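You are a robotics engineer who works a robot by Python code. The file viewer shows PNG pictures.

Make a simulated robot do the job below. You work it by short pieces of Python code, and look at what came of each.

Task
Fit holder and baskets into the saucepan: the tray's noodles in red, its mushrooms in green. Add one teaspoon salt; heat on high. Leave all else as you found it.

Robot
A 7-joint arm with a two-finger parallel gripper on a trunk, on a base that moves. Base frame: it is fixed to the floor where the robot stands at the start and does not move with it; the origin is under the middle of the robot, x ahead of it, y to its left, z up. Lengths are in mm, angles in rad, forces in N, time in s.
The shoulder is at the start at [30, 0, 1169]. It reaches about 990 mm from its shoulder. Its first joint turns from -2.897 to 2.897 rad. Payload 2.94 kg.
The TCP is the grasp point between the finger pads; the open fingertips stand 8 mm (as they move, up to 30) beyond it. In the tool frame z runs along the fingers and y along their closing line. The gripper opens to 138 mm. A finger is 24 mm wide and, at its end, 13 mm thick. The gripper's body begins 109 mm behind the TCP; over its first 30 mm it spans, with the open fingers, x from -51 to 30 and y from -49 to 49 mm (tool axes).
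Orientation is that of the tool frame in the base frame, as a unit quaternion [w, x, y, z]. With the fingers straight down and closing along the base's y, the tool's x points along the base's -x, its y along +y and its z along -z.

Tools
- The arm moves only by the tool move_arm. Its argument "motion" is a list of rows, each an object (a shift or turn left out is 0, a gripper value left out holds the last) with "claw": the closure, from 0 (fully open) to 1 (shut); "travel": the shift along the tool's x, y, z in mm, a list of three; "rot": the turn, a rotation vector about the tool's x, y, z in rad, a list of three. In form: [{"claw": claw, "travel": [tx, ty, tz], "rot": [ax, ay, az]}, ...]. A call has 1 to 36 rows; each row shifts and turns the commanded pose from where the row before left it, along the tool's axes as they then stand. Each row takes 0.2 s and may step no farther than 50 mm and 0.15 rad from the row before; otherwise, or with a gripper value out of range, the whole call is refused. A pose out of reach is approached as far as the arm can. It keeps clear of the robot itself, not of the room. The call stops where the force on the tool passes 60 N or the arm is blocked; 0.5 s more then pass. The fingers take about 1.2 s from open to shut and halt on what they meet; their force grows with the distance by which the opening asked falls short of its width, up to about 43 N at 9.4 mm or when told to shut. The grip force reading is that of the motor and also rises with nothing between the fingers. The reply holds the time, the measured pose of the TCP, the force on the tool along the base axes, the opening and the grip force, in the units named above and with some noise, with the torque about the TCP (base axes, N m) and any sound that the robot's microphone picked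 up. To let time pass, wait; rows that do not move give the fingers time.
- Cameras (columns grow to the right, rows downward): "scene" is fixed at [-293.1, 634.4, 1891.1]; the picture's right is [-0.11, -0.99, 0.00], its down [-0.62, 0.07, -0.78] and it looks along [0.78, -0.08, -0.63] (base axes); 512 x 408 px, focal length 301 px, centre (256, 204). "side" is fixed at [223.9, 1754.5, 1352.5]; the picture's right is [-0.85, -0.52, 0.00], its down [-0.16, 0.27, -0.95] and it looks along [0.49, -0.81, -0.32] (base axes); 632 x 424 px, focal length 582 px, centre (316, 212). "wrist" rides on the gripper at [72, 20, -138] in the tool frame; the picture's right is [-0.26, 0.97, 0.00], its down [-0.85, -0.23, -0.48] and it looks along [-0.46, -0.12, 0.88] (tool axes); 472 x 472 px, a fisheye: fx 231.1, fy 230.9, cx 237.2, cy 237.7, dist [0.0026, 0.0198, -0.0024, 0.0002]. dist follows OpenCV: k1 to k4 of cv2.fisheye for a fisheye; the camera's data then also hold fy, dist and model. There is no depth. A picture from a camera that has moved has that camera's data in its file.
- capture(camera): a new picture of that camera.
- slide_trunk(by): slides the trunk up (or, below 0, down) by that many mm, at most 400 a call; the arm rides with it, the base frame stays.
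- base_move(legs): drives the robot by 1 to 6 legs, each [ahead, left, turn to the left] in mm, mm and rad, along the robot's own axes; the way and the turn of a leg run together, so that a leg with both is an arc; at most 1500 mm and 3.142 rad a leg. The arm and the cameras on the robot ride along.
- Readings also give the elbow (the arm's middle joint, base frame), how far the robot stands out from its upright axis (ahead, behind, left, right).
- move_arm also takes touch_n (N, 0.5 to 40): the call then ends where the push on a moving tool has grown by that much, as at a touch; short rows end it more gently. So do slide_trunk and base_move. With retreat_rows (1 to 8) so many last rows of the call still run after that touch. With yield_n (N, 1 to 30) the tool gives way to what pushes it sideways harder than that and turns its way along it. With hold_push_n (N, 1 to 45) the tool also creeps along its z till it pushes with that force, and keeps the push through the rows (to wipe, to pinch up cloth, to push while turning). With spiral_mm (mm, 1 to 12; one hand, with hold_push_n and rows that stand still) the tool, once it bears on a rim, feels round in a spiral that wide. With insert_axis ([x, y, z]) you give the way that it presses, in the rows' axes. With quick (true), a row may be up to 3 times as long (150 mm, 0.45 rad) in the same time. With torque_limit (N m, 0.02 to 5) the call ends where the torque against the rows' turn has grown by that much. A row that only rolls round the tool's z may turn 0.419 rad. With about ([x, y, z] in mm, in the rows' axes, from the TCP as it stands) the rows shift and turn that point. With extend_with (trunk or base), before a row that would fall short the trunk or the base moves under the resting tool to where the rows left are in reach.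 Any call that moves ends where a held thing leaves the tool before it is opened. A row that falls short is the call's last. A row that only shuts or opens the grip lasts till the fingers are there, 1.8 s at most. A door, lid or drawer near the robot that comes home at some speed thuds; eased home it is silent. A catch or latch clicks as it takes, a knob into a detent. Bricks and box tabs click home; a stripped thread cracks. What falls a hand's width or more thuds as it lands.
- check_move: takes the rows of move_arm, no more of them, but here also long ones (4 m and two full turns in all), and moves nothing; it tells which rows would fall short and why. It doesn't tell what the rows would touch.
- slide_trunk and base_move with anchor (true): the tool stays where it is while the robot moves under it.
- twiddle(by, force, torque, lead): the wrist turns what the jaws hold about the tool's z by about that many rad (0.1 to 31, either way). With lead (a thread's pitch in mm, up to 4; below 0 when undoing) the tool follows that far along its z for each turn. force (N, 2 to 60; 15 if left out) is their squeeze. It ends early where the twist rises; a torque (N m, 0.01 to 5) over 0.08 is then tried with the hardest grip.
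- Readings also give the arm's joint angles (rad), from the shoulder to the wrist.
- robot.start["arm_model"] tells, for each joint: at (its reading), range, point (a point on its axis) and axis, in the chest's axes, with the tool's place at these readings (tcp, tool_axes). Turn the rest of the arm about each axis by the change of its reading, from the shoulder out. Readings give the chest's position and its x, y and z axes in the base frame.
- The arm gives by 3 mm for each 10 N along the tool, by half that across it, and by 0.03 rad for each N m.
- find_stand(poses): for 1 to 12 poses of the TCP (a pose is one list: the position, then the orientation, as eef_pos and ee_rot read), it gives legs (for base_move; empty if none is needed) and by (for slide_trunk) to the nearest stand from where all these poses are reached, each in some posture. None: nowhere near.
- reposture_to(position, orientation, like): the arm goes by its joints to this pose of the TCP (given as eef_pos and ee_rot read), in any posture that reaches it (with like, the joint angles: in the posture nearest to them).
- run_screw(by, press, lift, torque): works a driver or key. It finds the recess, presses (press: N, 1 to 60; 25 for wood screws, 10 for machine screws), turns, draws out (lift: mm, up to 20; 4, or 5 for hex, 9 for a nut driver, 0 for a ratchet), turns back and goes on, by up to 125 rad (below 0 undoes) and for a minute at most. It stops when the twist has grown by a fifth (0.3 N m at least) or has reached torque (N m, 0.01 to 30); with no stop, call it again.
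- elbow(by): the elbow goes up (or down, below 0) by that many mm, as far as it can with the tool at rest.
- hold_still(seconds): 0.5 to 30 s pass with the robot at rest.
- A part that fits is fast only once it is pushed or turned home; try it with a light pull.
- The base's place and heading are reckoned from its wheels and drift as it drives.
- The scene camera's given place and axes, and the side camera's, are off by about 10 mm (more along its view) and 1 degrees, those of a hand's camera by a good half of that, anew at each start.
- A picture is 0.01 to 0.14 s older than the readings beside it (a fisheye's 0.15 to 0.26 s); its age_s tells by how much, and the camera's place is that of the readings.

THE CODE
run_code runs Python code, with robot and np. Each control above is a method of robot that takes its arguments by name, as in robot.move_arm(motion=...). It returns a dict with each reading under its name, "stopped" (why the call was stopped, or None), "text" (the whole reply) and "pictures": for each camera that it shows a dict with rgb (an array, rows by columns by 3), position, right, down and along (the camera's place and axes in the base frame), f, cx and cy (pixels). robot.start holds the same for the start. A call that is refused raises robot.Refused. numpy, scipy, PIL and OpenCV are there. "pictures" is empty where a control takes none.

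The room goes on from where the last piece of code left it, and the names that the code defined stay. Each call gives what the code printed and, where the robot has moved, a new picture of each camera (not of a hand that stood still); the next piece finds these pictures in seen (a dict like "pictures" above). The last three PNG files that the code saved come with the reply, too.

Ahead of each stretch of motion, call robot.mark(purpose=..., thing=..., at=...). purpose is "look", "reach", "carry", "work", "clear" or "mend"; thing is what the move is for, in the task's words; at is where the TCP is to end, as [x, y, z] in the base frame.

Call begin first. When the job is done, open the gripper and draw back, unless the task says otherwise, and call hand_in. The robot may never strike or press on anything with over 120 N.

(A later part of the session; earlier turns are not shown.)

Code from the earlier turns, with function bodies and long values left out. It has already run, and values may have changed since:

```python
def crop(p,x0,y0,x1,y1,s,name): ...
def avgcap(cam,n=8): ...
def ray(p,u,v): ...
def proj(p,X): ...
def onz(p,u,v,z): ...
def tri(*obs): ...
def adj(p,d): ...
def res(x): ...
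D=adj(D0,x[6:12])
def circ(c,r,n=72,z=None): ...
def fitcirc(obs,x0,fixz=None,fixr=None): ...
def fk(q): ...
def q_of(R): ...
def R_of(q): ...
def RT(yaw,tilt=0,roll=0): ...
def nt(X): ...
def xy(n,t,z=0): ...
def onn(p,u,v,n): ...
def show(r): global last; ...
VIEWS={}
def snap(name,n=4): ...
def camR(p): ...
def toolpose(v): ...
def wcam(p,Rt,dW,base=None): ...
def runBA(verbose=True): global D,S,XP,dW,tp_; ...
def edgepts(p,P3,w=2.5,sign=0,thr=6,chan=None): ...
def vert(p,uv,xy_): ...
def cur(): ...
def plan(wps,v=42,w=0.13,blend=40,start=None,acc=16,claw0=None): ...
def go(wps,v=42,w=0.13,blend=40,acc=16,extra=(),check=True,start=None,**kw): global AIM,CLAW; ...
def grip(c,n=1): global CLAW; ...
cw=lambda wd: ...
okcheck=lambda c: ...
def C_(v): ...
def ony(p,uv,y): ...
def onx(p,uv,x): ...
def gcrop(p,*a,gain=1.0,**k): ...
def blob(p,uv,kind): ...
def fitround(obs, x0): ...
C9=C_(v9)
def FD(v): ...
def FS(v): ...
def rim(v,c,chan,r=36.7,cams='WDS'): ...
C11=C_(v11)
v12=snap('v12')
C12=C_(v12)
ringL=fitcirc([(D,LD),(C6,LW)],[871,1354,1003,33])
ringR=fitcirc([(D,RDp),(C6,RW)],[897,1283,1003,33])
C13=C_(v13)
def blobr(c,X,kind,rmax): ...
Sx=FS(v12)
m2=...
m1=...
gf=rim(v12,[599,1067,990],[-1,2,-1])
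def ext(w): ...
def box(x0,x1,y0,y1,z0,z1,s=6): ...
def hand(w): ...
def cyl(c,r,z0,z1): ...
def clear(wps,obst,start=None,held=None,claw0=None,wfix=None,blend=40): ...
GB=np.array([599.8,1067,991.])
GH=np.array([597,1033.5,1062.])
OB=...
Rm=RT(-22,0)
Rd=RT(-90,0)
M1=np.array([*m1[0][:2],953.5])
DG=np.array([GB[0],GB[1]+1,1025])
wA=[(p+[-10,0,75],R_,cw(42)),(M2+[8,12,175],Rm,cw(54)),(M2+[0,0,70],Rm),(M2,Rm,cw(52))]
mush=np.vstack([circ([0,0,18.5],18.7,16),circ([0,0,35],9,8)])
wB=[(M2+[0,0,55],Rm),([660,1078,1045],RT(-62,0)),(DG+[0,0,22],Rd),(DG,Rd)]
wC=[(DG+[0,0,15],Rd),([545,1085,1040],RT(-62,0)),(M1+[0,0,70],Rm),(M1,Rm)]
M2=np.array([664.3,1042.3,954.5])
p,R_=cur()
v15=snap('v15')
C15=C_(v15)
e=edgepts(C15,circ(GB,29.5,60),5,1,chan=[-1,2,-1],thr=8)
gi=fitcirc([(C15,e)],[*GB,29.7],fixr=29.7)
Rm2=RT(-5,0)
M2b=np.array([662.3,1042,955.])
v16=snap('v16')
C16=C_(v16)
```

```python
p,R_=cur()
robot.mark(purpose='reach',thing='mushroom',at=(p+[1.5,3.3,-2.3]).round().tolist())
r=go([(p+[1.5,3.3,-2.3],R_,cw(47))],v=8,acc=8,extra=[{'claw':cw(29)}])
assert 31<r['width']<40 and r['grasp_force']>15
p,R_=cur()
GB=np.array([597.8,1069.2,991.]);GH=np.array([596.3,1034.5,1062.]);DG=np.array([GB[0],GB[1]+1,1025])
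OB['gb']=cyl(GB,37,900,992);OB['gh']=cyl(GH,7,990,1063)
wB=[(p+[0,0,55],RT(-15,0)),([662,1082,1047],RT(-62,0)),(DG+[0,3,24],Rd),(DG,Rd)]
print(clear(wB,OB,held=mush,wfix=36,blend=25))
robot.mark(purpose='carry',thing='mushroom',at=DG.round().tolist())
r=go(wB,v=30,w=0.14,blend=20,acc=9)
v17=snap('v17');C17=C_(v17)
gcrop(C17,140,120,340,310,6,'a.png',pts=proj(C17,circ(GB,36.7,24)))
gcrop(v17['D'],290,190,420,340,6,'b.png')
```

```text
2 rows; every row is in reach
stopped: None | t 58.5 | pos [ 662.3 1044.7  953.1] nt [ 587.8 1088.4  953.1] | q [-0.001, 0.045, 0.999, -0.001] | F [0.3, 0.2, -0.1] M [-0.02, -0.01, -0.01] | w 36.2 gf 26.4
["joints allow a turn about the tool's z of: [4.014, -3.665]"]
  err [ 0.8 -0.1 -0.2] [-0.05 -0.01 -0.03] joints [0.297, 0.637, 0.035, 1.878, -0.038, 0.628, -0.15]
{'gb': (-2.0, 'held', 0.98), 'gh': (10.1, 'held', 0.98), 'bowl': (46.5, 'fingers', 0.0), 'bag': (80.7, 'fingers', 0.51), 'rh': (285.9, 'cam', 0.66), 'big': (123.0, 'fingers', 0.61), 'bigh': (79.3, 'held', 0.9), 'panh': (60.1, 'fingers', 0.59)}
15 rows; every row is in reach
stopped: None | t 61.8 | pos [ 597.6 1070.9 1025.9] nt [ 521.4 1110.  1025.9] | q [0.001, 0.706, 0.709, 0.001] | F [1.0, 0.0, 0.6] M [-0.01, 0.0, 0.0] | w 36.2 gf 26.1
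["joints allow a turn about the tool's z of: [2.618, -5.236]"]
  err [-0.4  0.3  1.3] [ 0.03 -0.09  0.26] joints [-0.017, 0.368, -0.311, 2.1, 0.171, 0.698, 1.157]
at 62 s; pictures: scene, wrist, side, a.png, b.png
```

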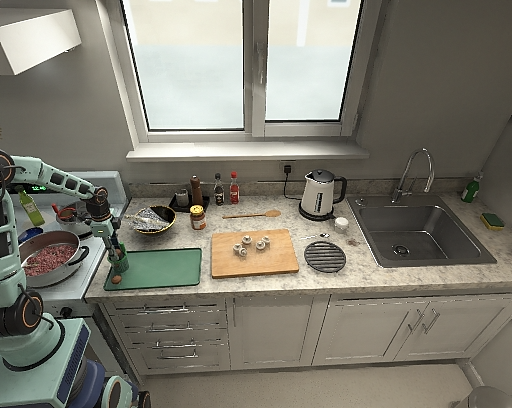

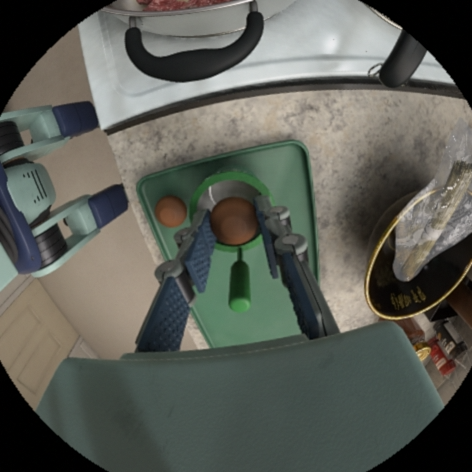

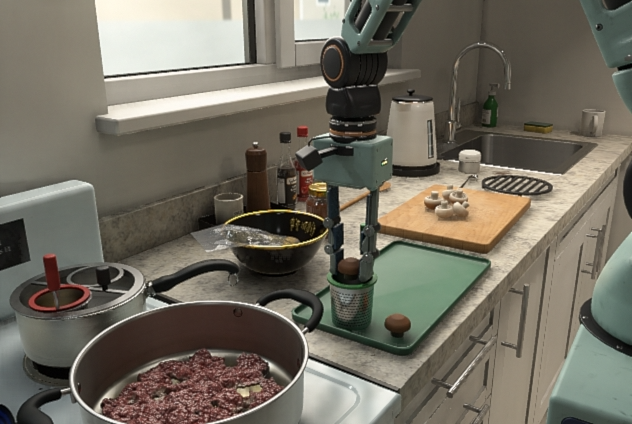

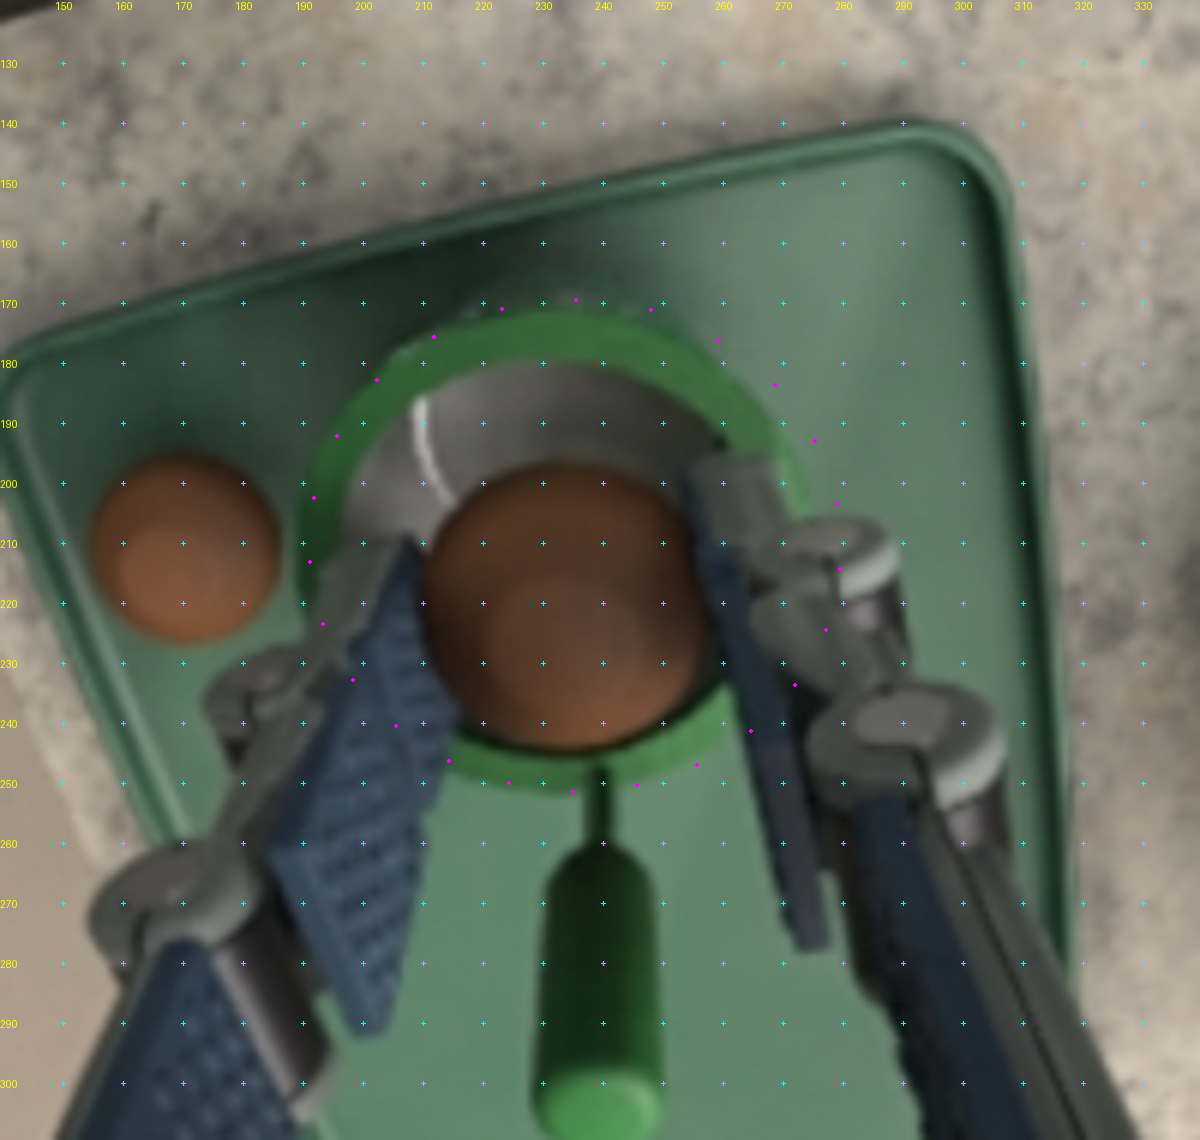

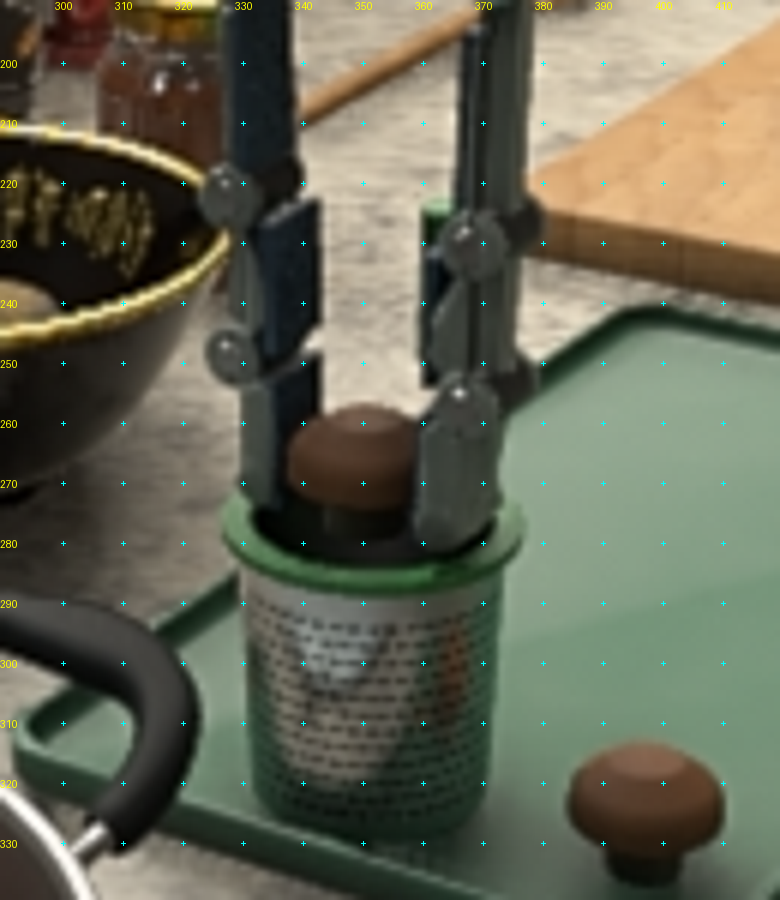

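```python
print('m1',onz(C17,170,210.8,934.5),onz(C16,202,32.5,934.5),'rim',onz(C17,147,207,928),onz(C17,160,240,928),onz(C17,141,188,928),onz(C17,170,170,928))
robot.mark(purpose='clear',thing='mushroom',at=DG.round().tolist())
r=grip(cw(48),2)
w=robot.capture(camera='wrist')['pictures']['wrist'];gcrop(w,140,130,340,330,4,'c.png')
M1=np.array([523.5,1067.5,953.5]);Rm1=RT(-10,0)
p,R_=cur()
wC=[(p+[0,2,15],Rd,cw(50)),([545,1085,1040],RT(-58,0)),(M1+[0,0,62],Rm1,cw(52)),(M1,Rm1,cw(50))]
print(clear(wC,OB,blend=20))
robot.mark(purpose='reach',thing='mushroom',at=M1.round().tolist())
r=go(wC,v=32,w=0.14,blend=20,acc=11)
v18=snap('v18');C18=C_(v18)
gcrop(C18,140,120,340,330,6,'a.png',pts=proj(C18,circ([M1[0],M1[1],934.5],18.5,24)))
```

```text
m1 [ 521.6 1068.3  934.5] [ 524.6 1067.9  934.5] rim [ 493.2 1078.6  928. ] [ 491.6 1033.8  928. ] [ 495.3 1102.2  928. ] [ 535.6 1111.   928. ]
stopped: None | t 62.6 | pos [ 597.9 1071.  1026.2] nt [ 521.7 1110.1 1026.2] | q [0.001, 0.706, 0.709, 0.001] | F [0.0, -0.2, 0.3] M [-0.03, -0.03, 0.0] | w 47.9 gf 0.0
['mean force: [-0.2, 0.27, 0.04]', "joints allow a turn about the tool's z of: [2.618, -5.236]"]
{'gb': (10.1, 'fingers', 0.58), 'gh': (19.7, 'body', 0.98), 'bowl': (102.5, 'fingers', 0.0), 'bag': (137.0, 'fingers', 0.0), 'rh': (301.4, 'cam', 0.0), 'big': (116.2, 'fingers', 0.39), 'bigh': (50.2, 'fingers', 0.45), 'panh': (108.0, 'fingers', 0.02)}
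15 rows; every row is in reach
stopped: None | t 66.6 | pos [ 523.3 1066.6  951.9] nt [ 447.6 1100.5  951.9] | q [-0.001, 0.09, 0.996, 0.0] | F [0.4, -1.0, -0.5] M [-0.03, -0.02, 0.03] | w 50.6 gf 0.1
["joints allow a turn about the tool's z of: [4.189, -4.014]"]
  err [-0.4 -0.6 -2. ] [ 0.06  0.19 -0.26] joints [0.246, 0.41, -0.077, 2.353, 0.077, 0.384, -0.213]
at 67 s; pictures: scene, wrist, side, c.png, a.png
```

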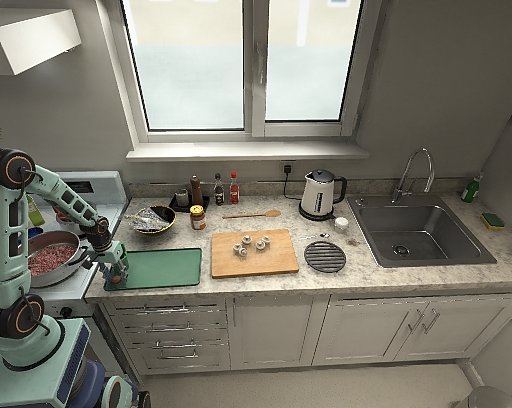

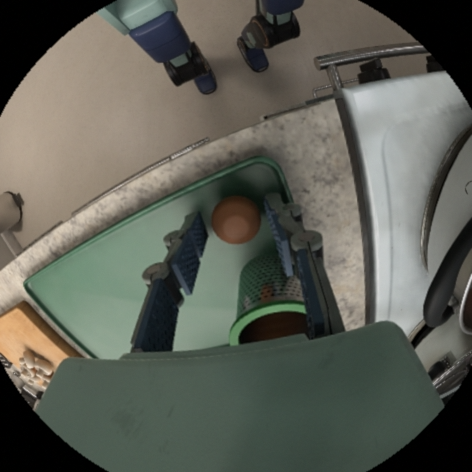

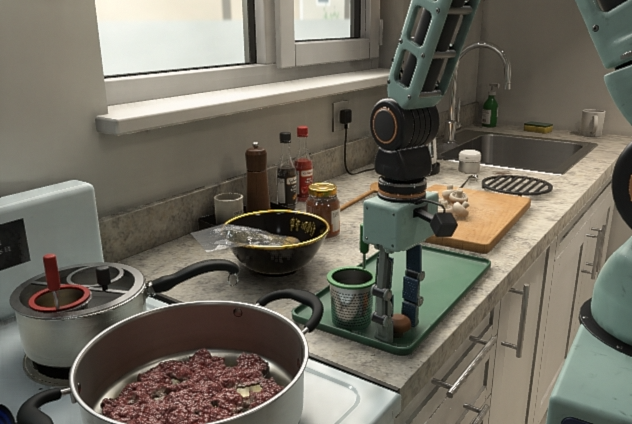

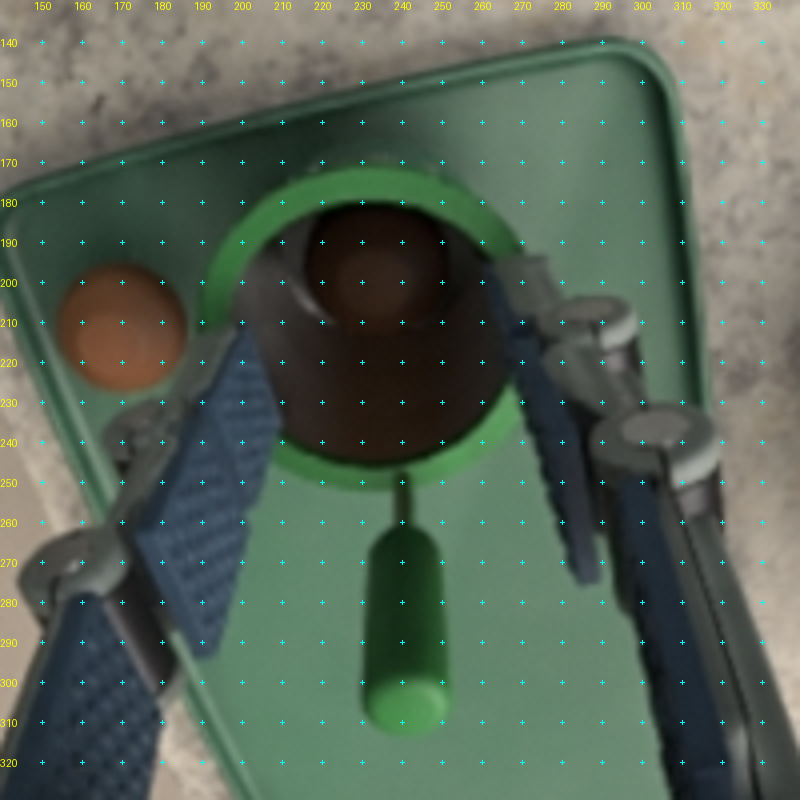

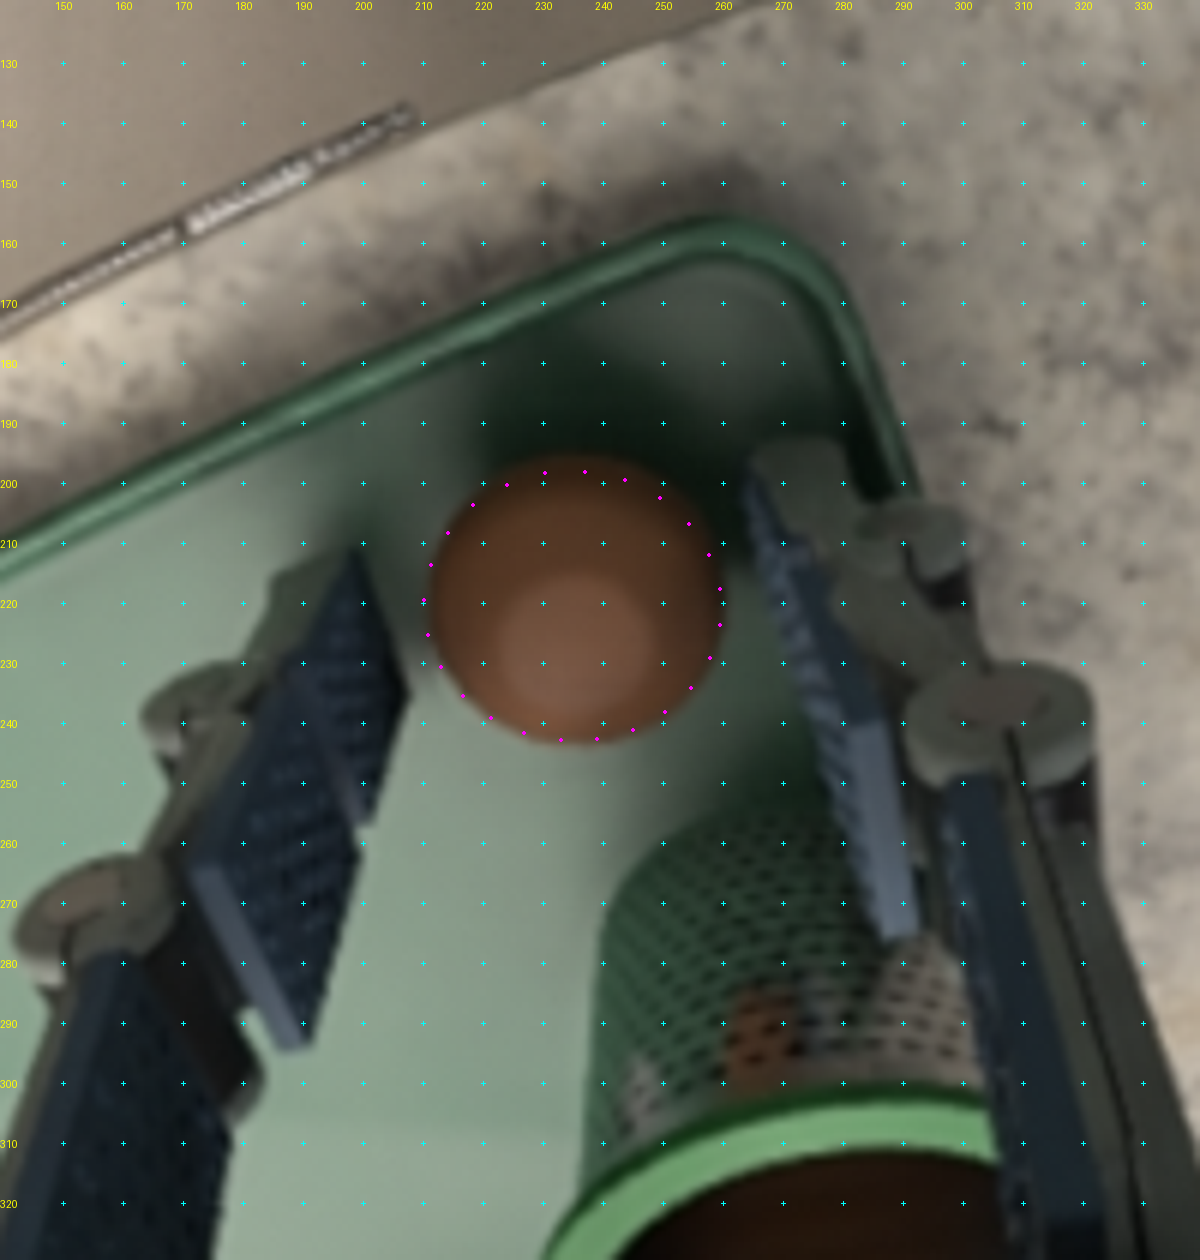

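```python
r=grip(cw(29))
assert 31<r['width']<40 and r['grasp_force']>15
p,R_=cur()
DG=np.array([597,1070,1024.])
wB=[(p+[-3,3,62],RT(-22,0)),([532,1084,1048],RT(-58,0)),(DG+[0,3,24],Rd),(DG,Rd)]
print(clear(wB,OB,wfix=36,blend=20),clear(wB[:3],OB,held=mush,wfix=36,blend=20))
robot.mark(purpose='carry',thing='mushroom',at=DG.round().tolist())
r=go(wB,v=30,w=0.14,blend=20,acc=9)
v19=snap('v19');C19=C_(v19)
gcrop(C19,140,130,340,330,6,'a.png',pts=proj(C19,circ(GB,36.7,24)))
gcrop(v19['D'],290,190,420,340,6,'b.png')
```

```text
stopped: None | t 67.3 | pos [ 523.3 1066.7  952. ] nt [ 447.6 1100.6  952. ] | q [-0.001, 0.09, 0.996, 0.0] | F [0.3, -0.1, 0.3] M [0.0, -0.03, -0.03] | w 36.6 gf 25.6
['mean force: [-0.18, -0.12, 0.26]', "joints allow a turn about the tool's z of: [4.189, -4.014]"]
{'gb': (2.4, 'fingers', 0.98), 'gh': (20.4, 'body', 0.0), 'bowl': (105.0, 'fingers', 0.98), 'bag': (143.2, 'fingers', 0.98), 'rh': (300.6, 'cam', 0.98), 'big': (128.1, 'fingers', 0.5), 'bigh': (61.2, 'fingers', 0.47), 'panh': (114.0, 'fingers', 0.95)} {'gb': (14.9, 'fingers', 0.35), 'gh': (12.8, 'held', 0.98), 'bowl': (114.3, 'fingers', 0.98), 'bag': (146.6, 'fingers', 0.98), 'rh': (305.2, 'cam', 0.98), 'big': (128.1, 'fingers', 0.53), 'bigh': (61.2, 'fingers', 0.49), 'panh': (114.8, 'fingers', 0.98)}
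15 rows; every row is in reach
stopped: None | t 71.0 | pos [ 597.  1072.1 1024.9] nt [ 520.8 1111.1 1024.9] | q [0.002, 0.705, 0.709, -0.002] | F [0.2, 0.1, -0.4] M [-0.02, 0.03, -0.01] | w 36.6 gf 25.6
["joints allow a turn about the tool's z of: [2.618, -5.236]"]
  err [0.2 2.3 0.4] [-0.33 -0.08  0.23] joints [-0.026, 0.368, -0.314, 2.103, 0.168, 0.693, 1.164]
at 71 s; pictures: scene, wrist, side, a.png, b.png
```

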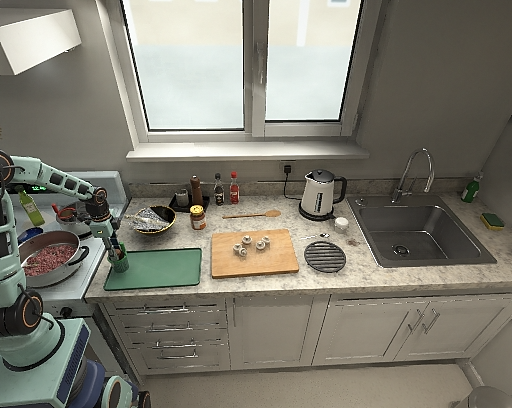

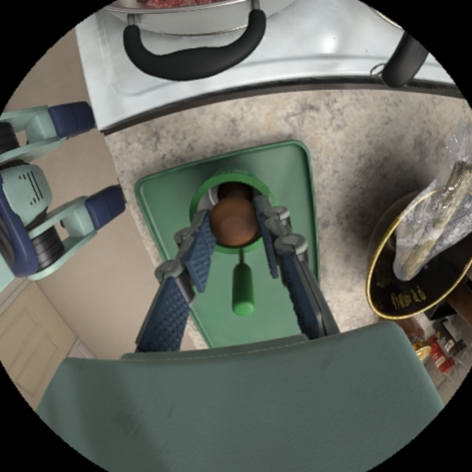

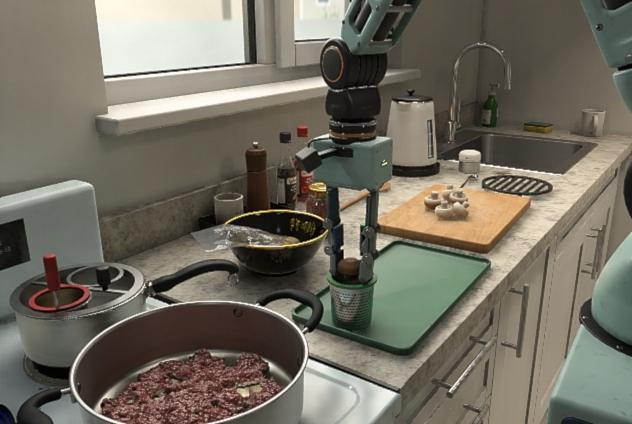

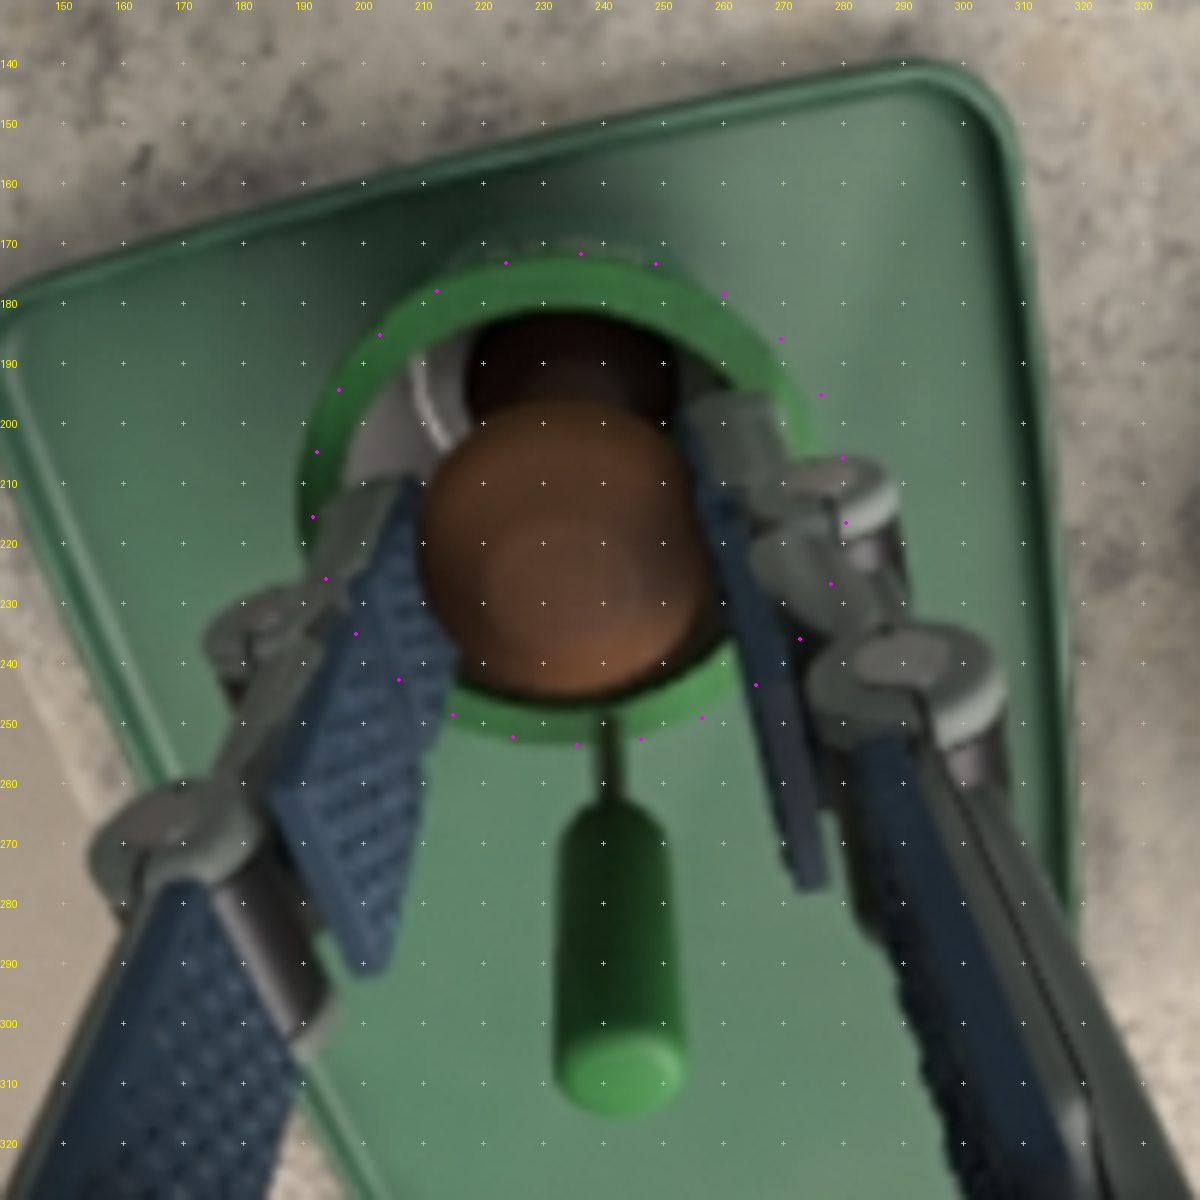

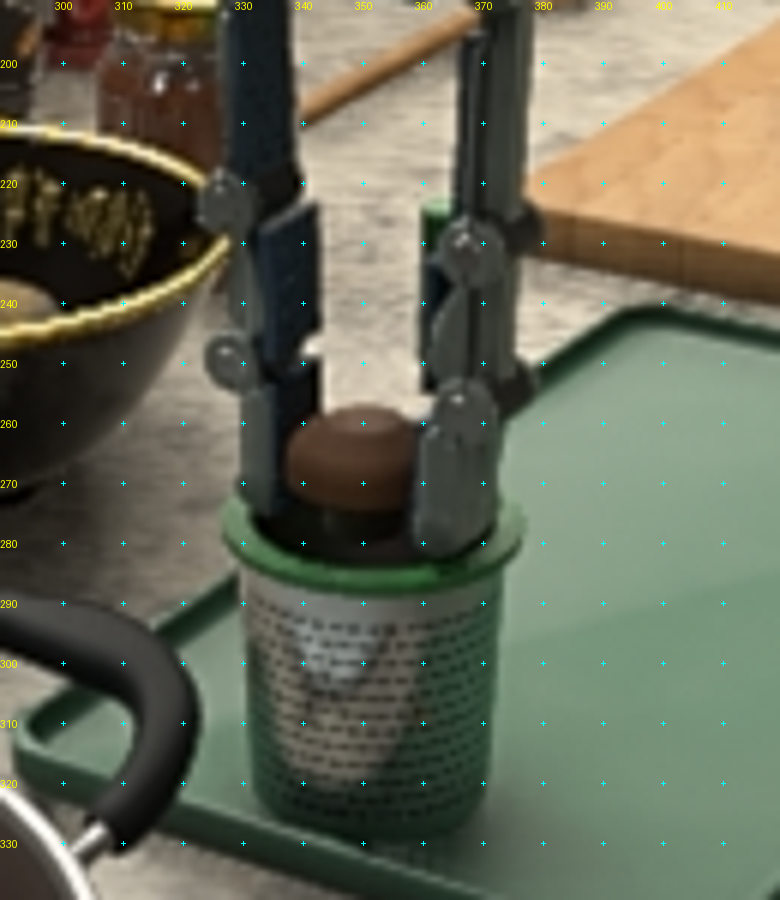

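```python
robot.mark(purpose='clear',thing='mushroom',at=DG.round().tolist())
r=grip(cw(48),2)
v20=snap('v20',1);C20=C_(v20)
gcrop(C20,140,130,340,330,5,'c.png',pts=proj(C20,circ(GH,7,12)))
Rg=RT(-55,20);Gg=np.array([596,1034.6,1041.])-Rg[:,2]*14
p,R_=cur()
wD=[(p+[0,-12,14],RT(-85,4),cw(50)),(Gg,Rg,cw(38))]
print(clear(wD,OB))
```

```text
stopped: None | t 71.9 | pos [ 596.7 1072.1 1025.3] nt [ 520.5 1111.1 1025.3] | q [0.002, 0.705, 0.709, -0.003] | F [-0.3, 0.7, -0.8] M [0.02, -0.02, 0.04] | w 48.0 gf 0.0
['mean force: [0.02, 0.03, -0.02]', "joints allow a turn about the tool's z of: [2.618, -5.236]"]
{'gb': (5.9, 'fingers', 0.0), 'gh': (10.4, 'fingers', 0.61), 'bowl': (100.9, 'fingers', 0.18), 'bag': (137.7, 'fingers', 0.0), 'rh': (300.3, 'cam', 0.0), 'big': (140.6, 'fingers', 0.0), 'bigh': (87.2, 'fingers', 0.0), 'panh': (109.2, 'fingers', 0.0)}
at 72 s; pictures: scene, wrist, side, c.png
```

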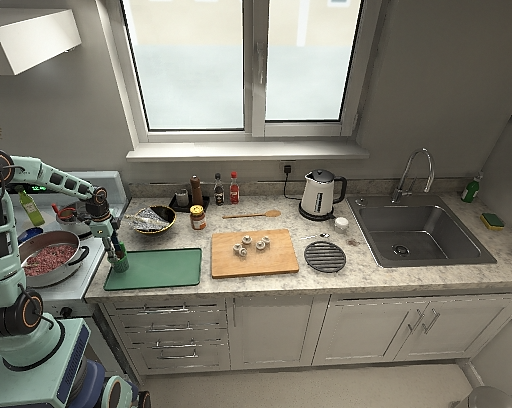

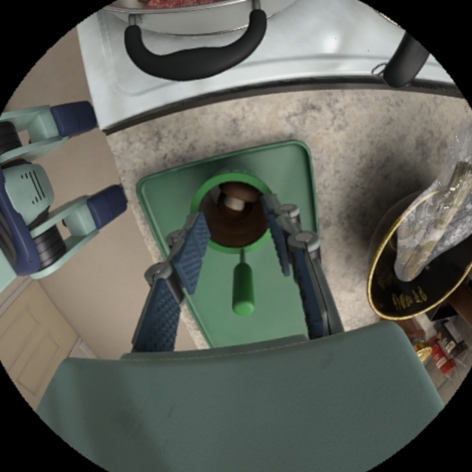

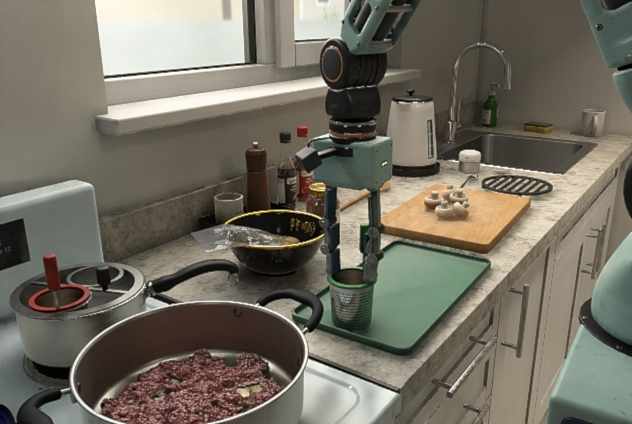

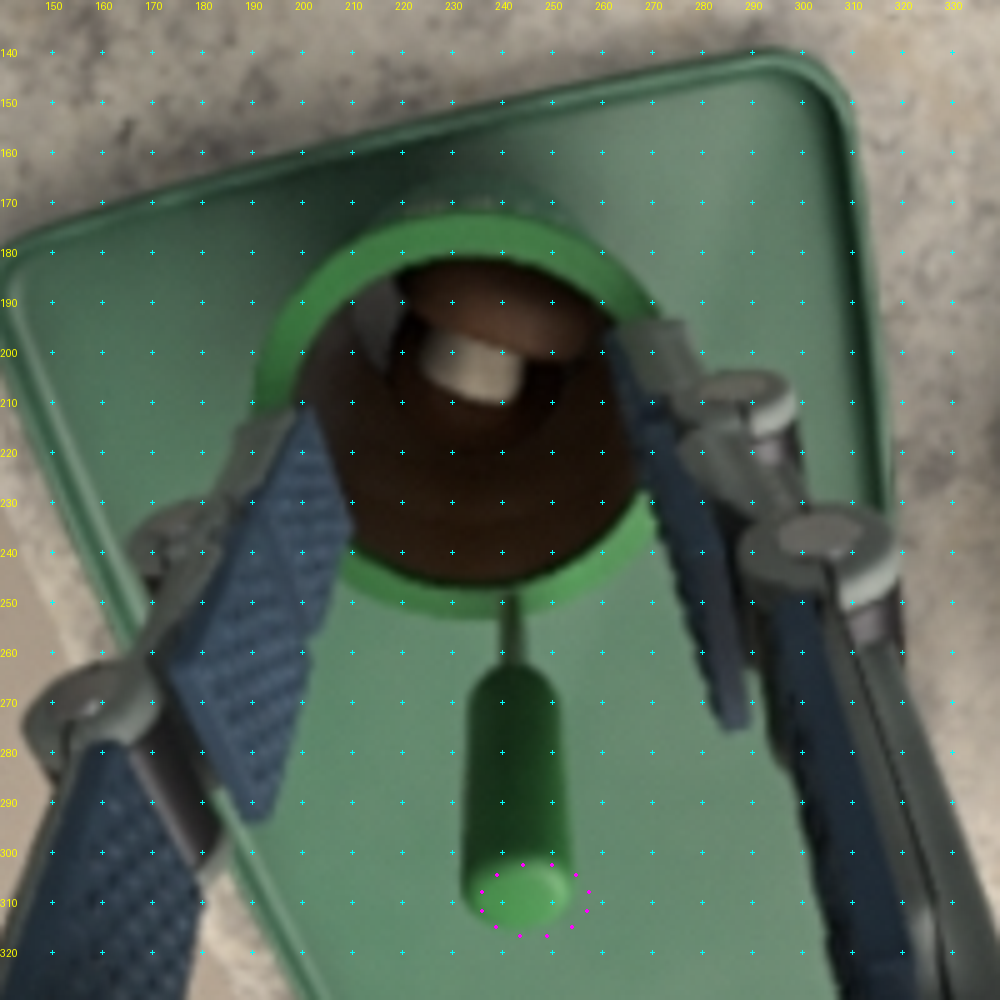

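```python
Gg=np.array([595.3,1035.2,1041.])-Rg[:,2]*14
robot.mark(purpose='reach',thing='green basket',at=Gg.round().tolist())
r=go([wD[0],(Gg,Rg,cw(38))],v=20,w=0.14,acc=12,extra=[{'claw':1.0}])
assert 12<r['width']<17
v21=snap('v21');C21=C_(v21)
e=edgepts(C21,circ(GB,29.5,60),4,1,chan=[-1,2,-1],thr=10);gi=fitcirc([(C21,e)],[*GB,29.7],fixz=991);print(gi)
p21,R21=toolpose(v21)
gc_t=R21.T@(np.array([gi[0][0],gi[0][1],991])-p21)
Rg2=RT(-15,20)
Pg=np.array([ringR[0][0]+0.5,ringR[0][1],1009])-Rg2@gc_t;print(Pg)
gcrop(C21,140,110,340,310,5,'c.png',pts=e)
assert np.linalg.norm(gi[0][:2]-GB[:2])<5
robot.mark(purpose='carry',thing='green basket',at=Pg.round().tolist())
r=go([(p21+[5,5,132],Rg),(Pg+[0,0,122],Rg2),(Pg+[0,0,80],Rg2)],v=38,blend=45,acc=10)
v22=snap('v22');C22=C_(v22)
p,R_=toolpose(v22)
gcrop(C22,160,90,360,270,6,'a.png',pts=np.vstack([proj(C22,circ(p+R_@gc_t,36.7,24)),proj(C22,circ(ringL[0]+[1,0,6,0],36.7,24)),proj(C22,circ(ringR[0],ringR[0][3],24))]))
gcrop(v22['D'],0,170,180,330,7,'b.png',pts=np.vstack([proj(D,circ(p+R_@gc_t,36.7,24)),proj(D,circ(ringR[0],ringR[0][3],24))]))
print(p+R_@gc_t,ringR[0])
```

```text
8 rows; every row is in reach
stopped: None | t 74.4 | pos [ 591.8 1037.8 1054. ] nt [ 518.  1076.6 1054. ] | q [0.153, 0.455, 0.874, -0.075] | F [-0.8, 0.0, -0.1] M [-0.01, -0.01, 0.0] | w 15.1 gf 39.7
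["joints allow a turn about the tool's z of: [3.316, -4.363]"]
  err [-0.6 -0.8  0.1] [ 0.59 -0.21  0.09] joints [-0.211, 0.199, -0.417, 2.307, -0.375, 0.422, 1.093]
(array([ 596.3, 1067.6,  991. ,   29.8]), np.float64(0.27998876893050906))
[ 912.9 1258.6 1072.6]
19 rows; every row is in reach
stopped: None | t 78.5 | pos [ 914.2 1258.8 1149.5] nt [ 824.2 1319.5 1149.5] | q [0.171, 0.128, 0.977, -0.026] | F [-0.9, 0.0, -0.6] M [-0.03, 0.0, 0.0] | w 15.1 gf 43.0
["joints allow a turn about the tool's z of: [2.793, -3.84]"]
  err [ 1.4  0.3 -2.9] [-0.25  0.2  -0.06] joints [-0.229, 0.798, -0.098, 0.993, -0.089, 1.04, 0.463]
[ 898.8 1283.2 1086. ] [ 897.1 1283.2 1002.7   32.9]
at 79 s; pictures: scene, wrist, side, c.png, a.png, b.png
```

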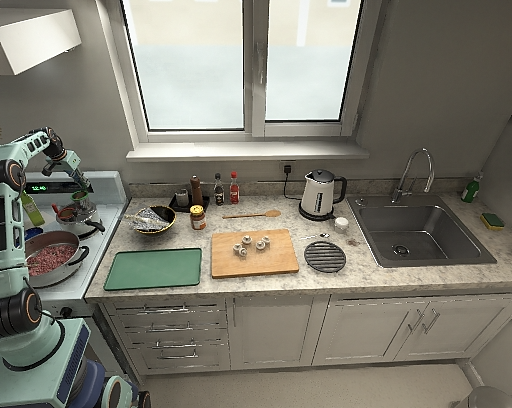

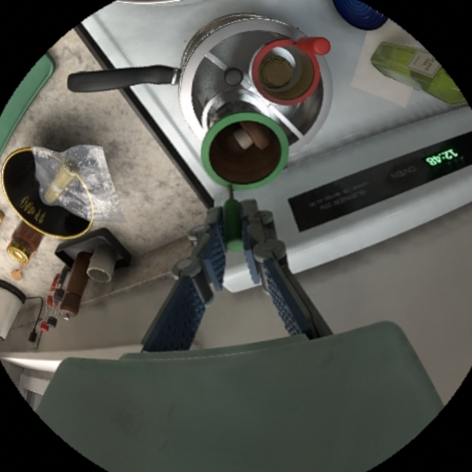

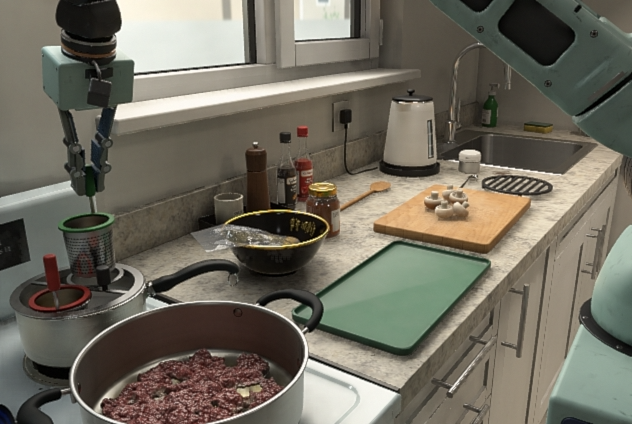

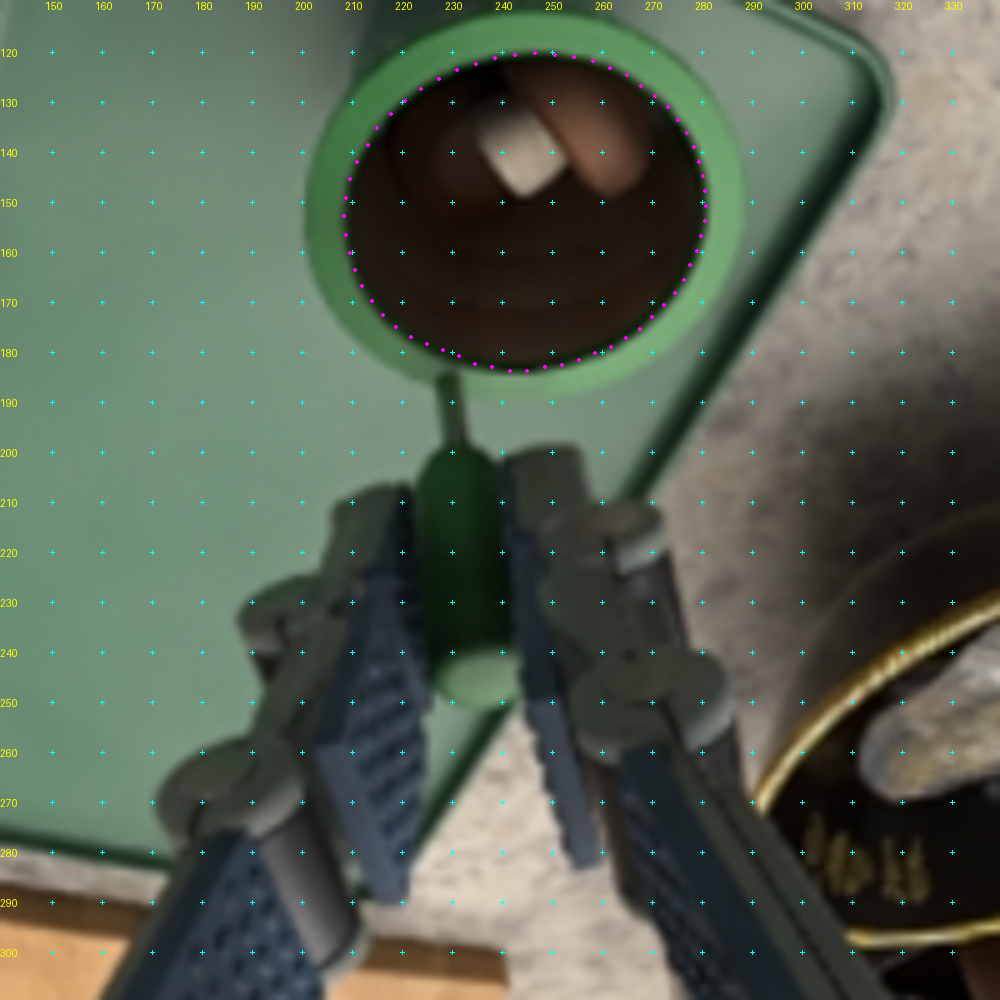

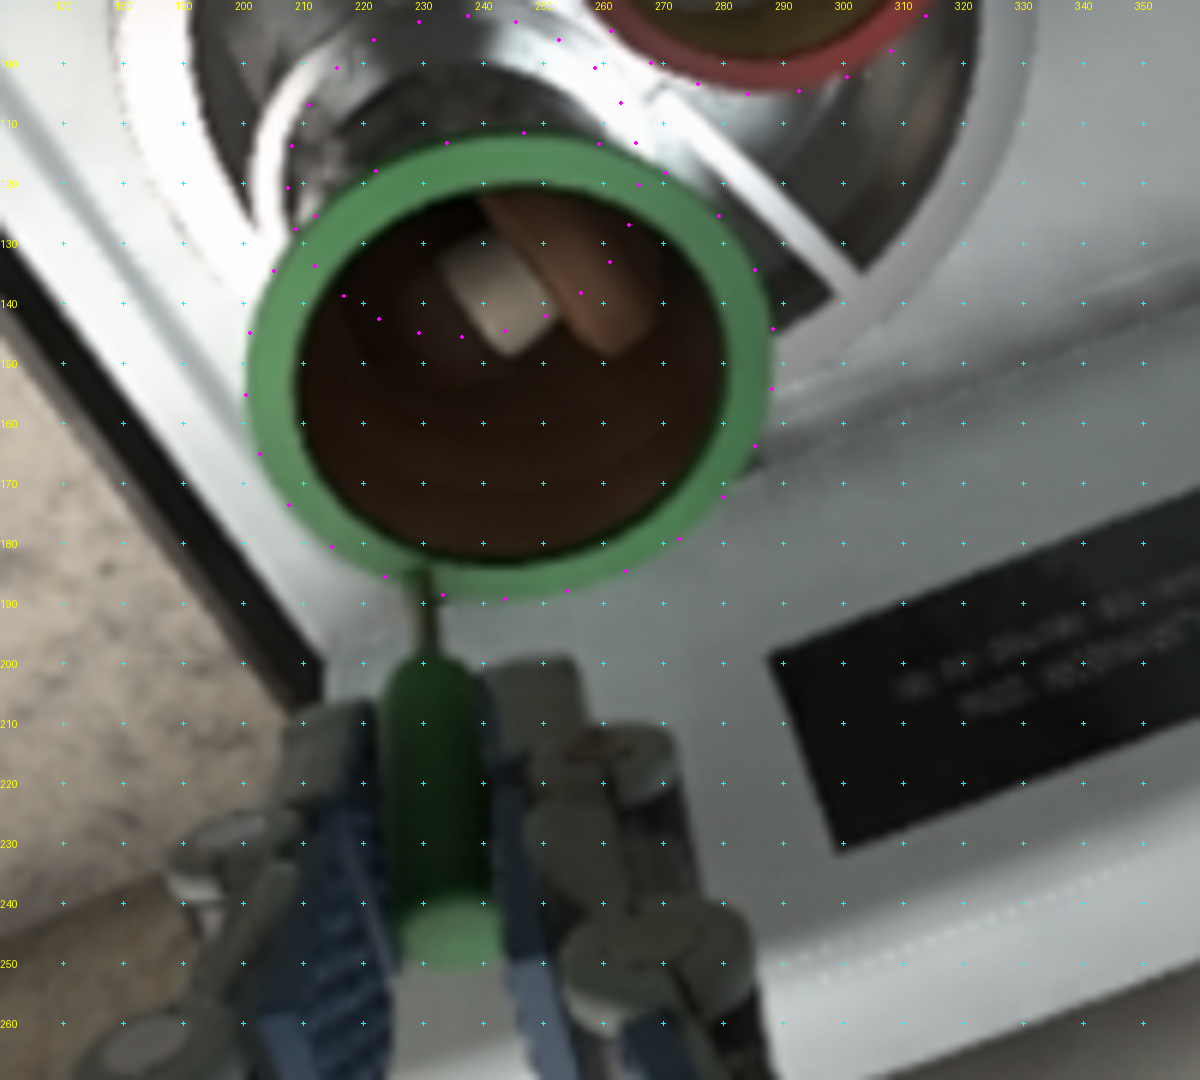

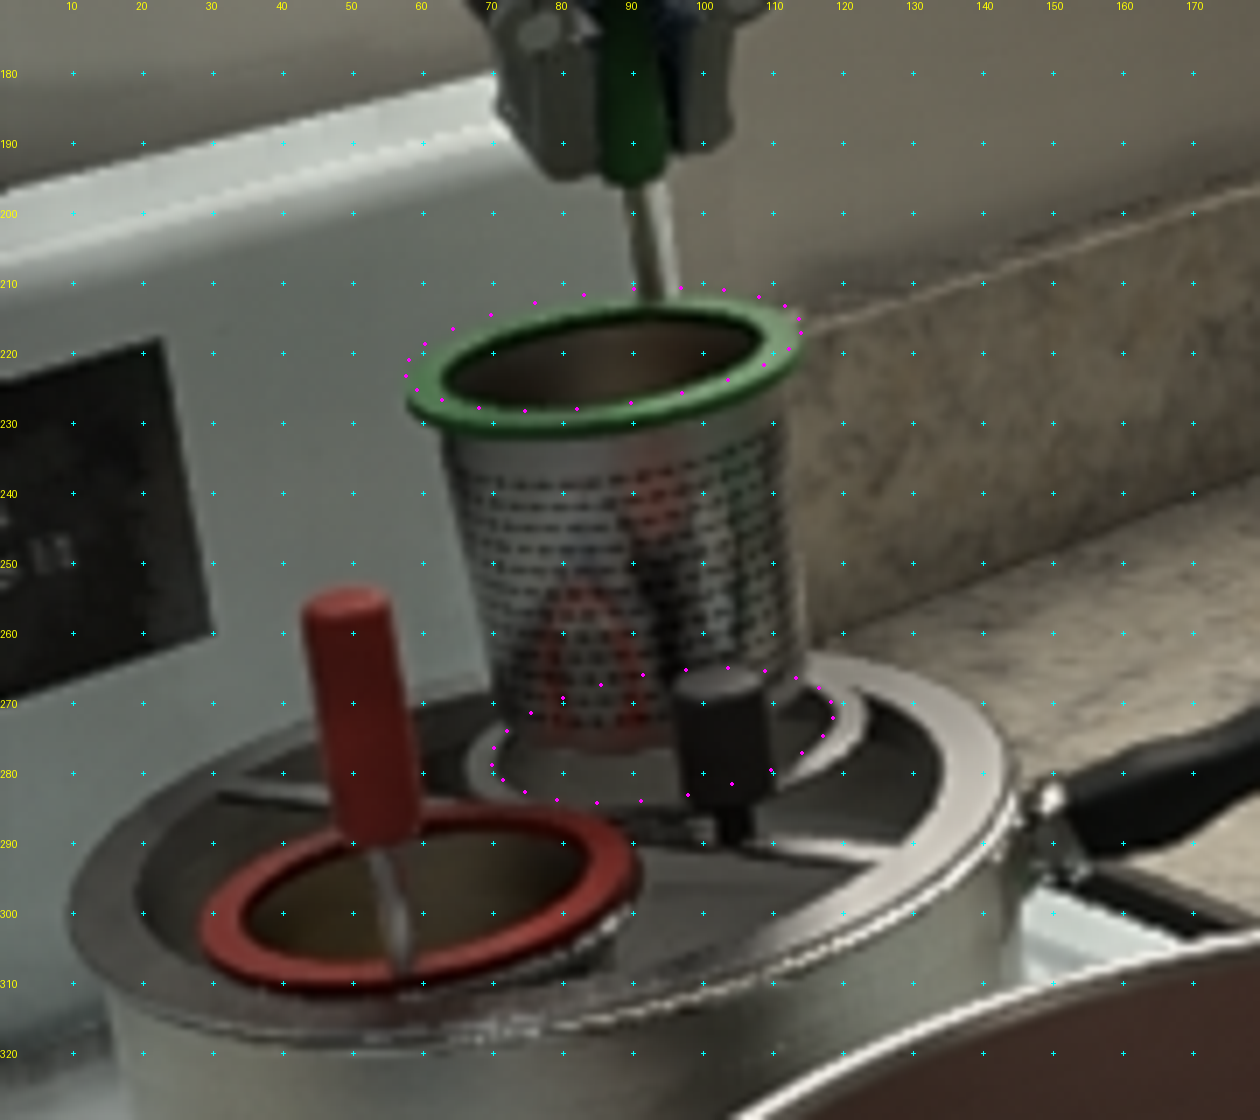

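```python
W22=avgcap('wrist',10)[0];gcrop(W22,30,215,150,335,9,'c.png',gain=2.0)
d=np.array([-1.8,-1,0])
r=go([(p+d+[0,0,-7],R_),(p+d+[0,0,-84],R_)],v=5,acc=6,blend=3,touch_n=4)
v23=snap('v23');C23=C_(v23)
gcrop(C23,150,50,390,250,5,'a.png')
gcrop(v23['D'],0,200,180,360,7,'b.png')
```

```text
18 rows; every row is in reach
stopped: stopped in row 18: the force on the tool changed by as much as was asked; the commanded pose now lies on the row's line, as far along as the tool got | t 82.8 | pos [ 912.2 1255.2 1071.7] nt [ 822.4 1315.8 1071.7] | q [0.17, 0.129, 0.977, -0.025] | F [1.0, 0.2, 1.5] M [0.01, -0.05, -0.01] | w 15.1 gf 42.8
["joints allow a turn about the tool's z of: [2.967, -3.84]", "stopped in row 18: the force on the tool changed by as much as was asked; the commanded pose now lies on the row's line, as far along as the tool got"]
  err [-0.8 -2.9  5.9] [ 0.09 -0.04 -0.07] joints [-0.232, 0.848, -0.103, 1.127, -0.093, 0.855, 0.483]
at 83 s; pictures: scene, wrist, side, c.png, a.png, b.png
```

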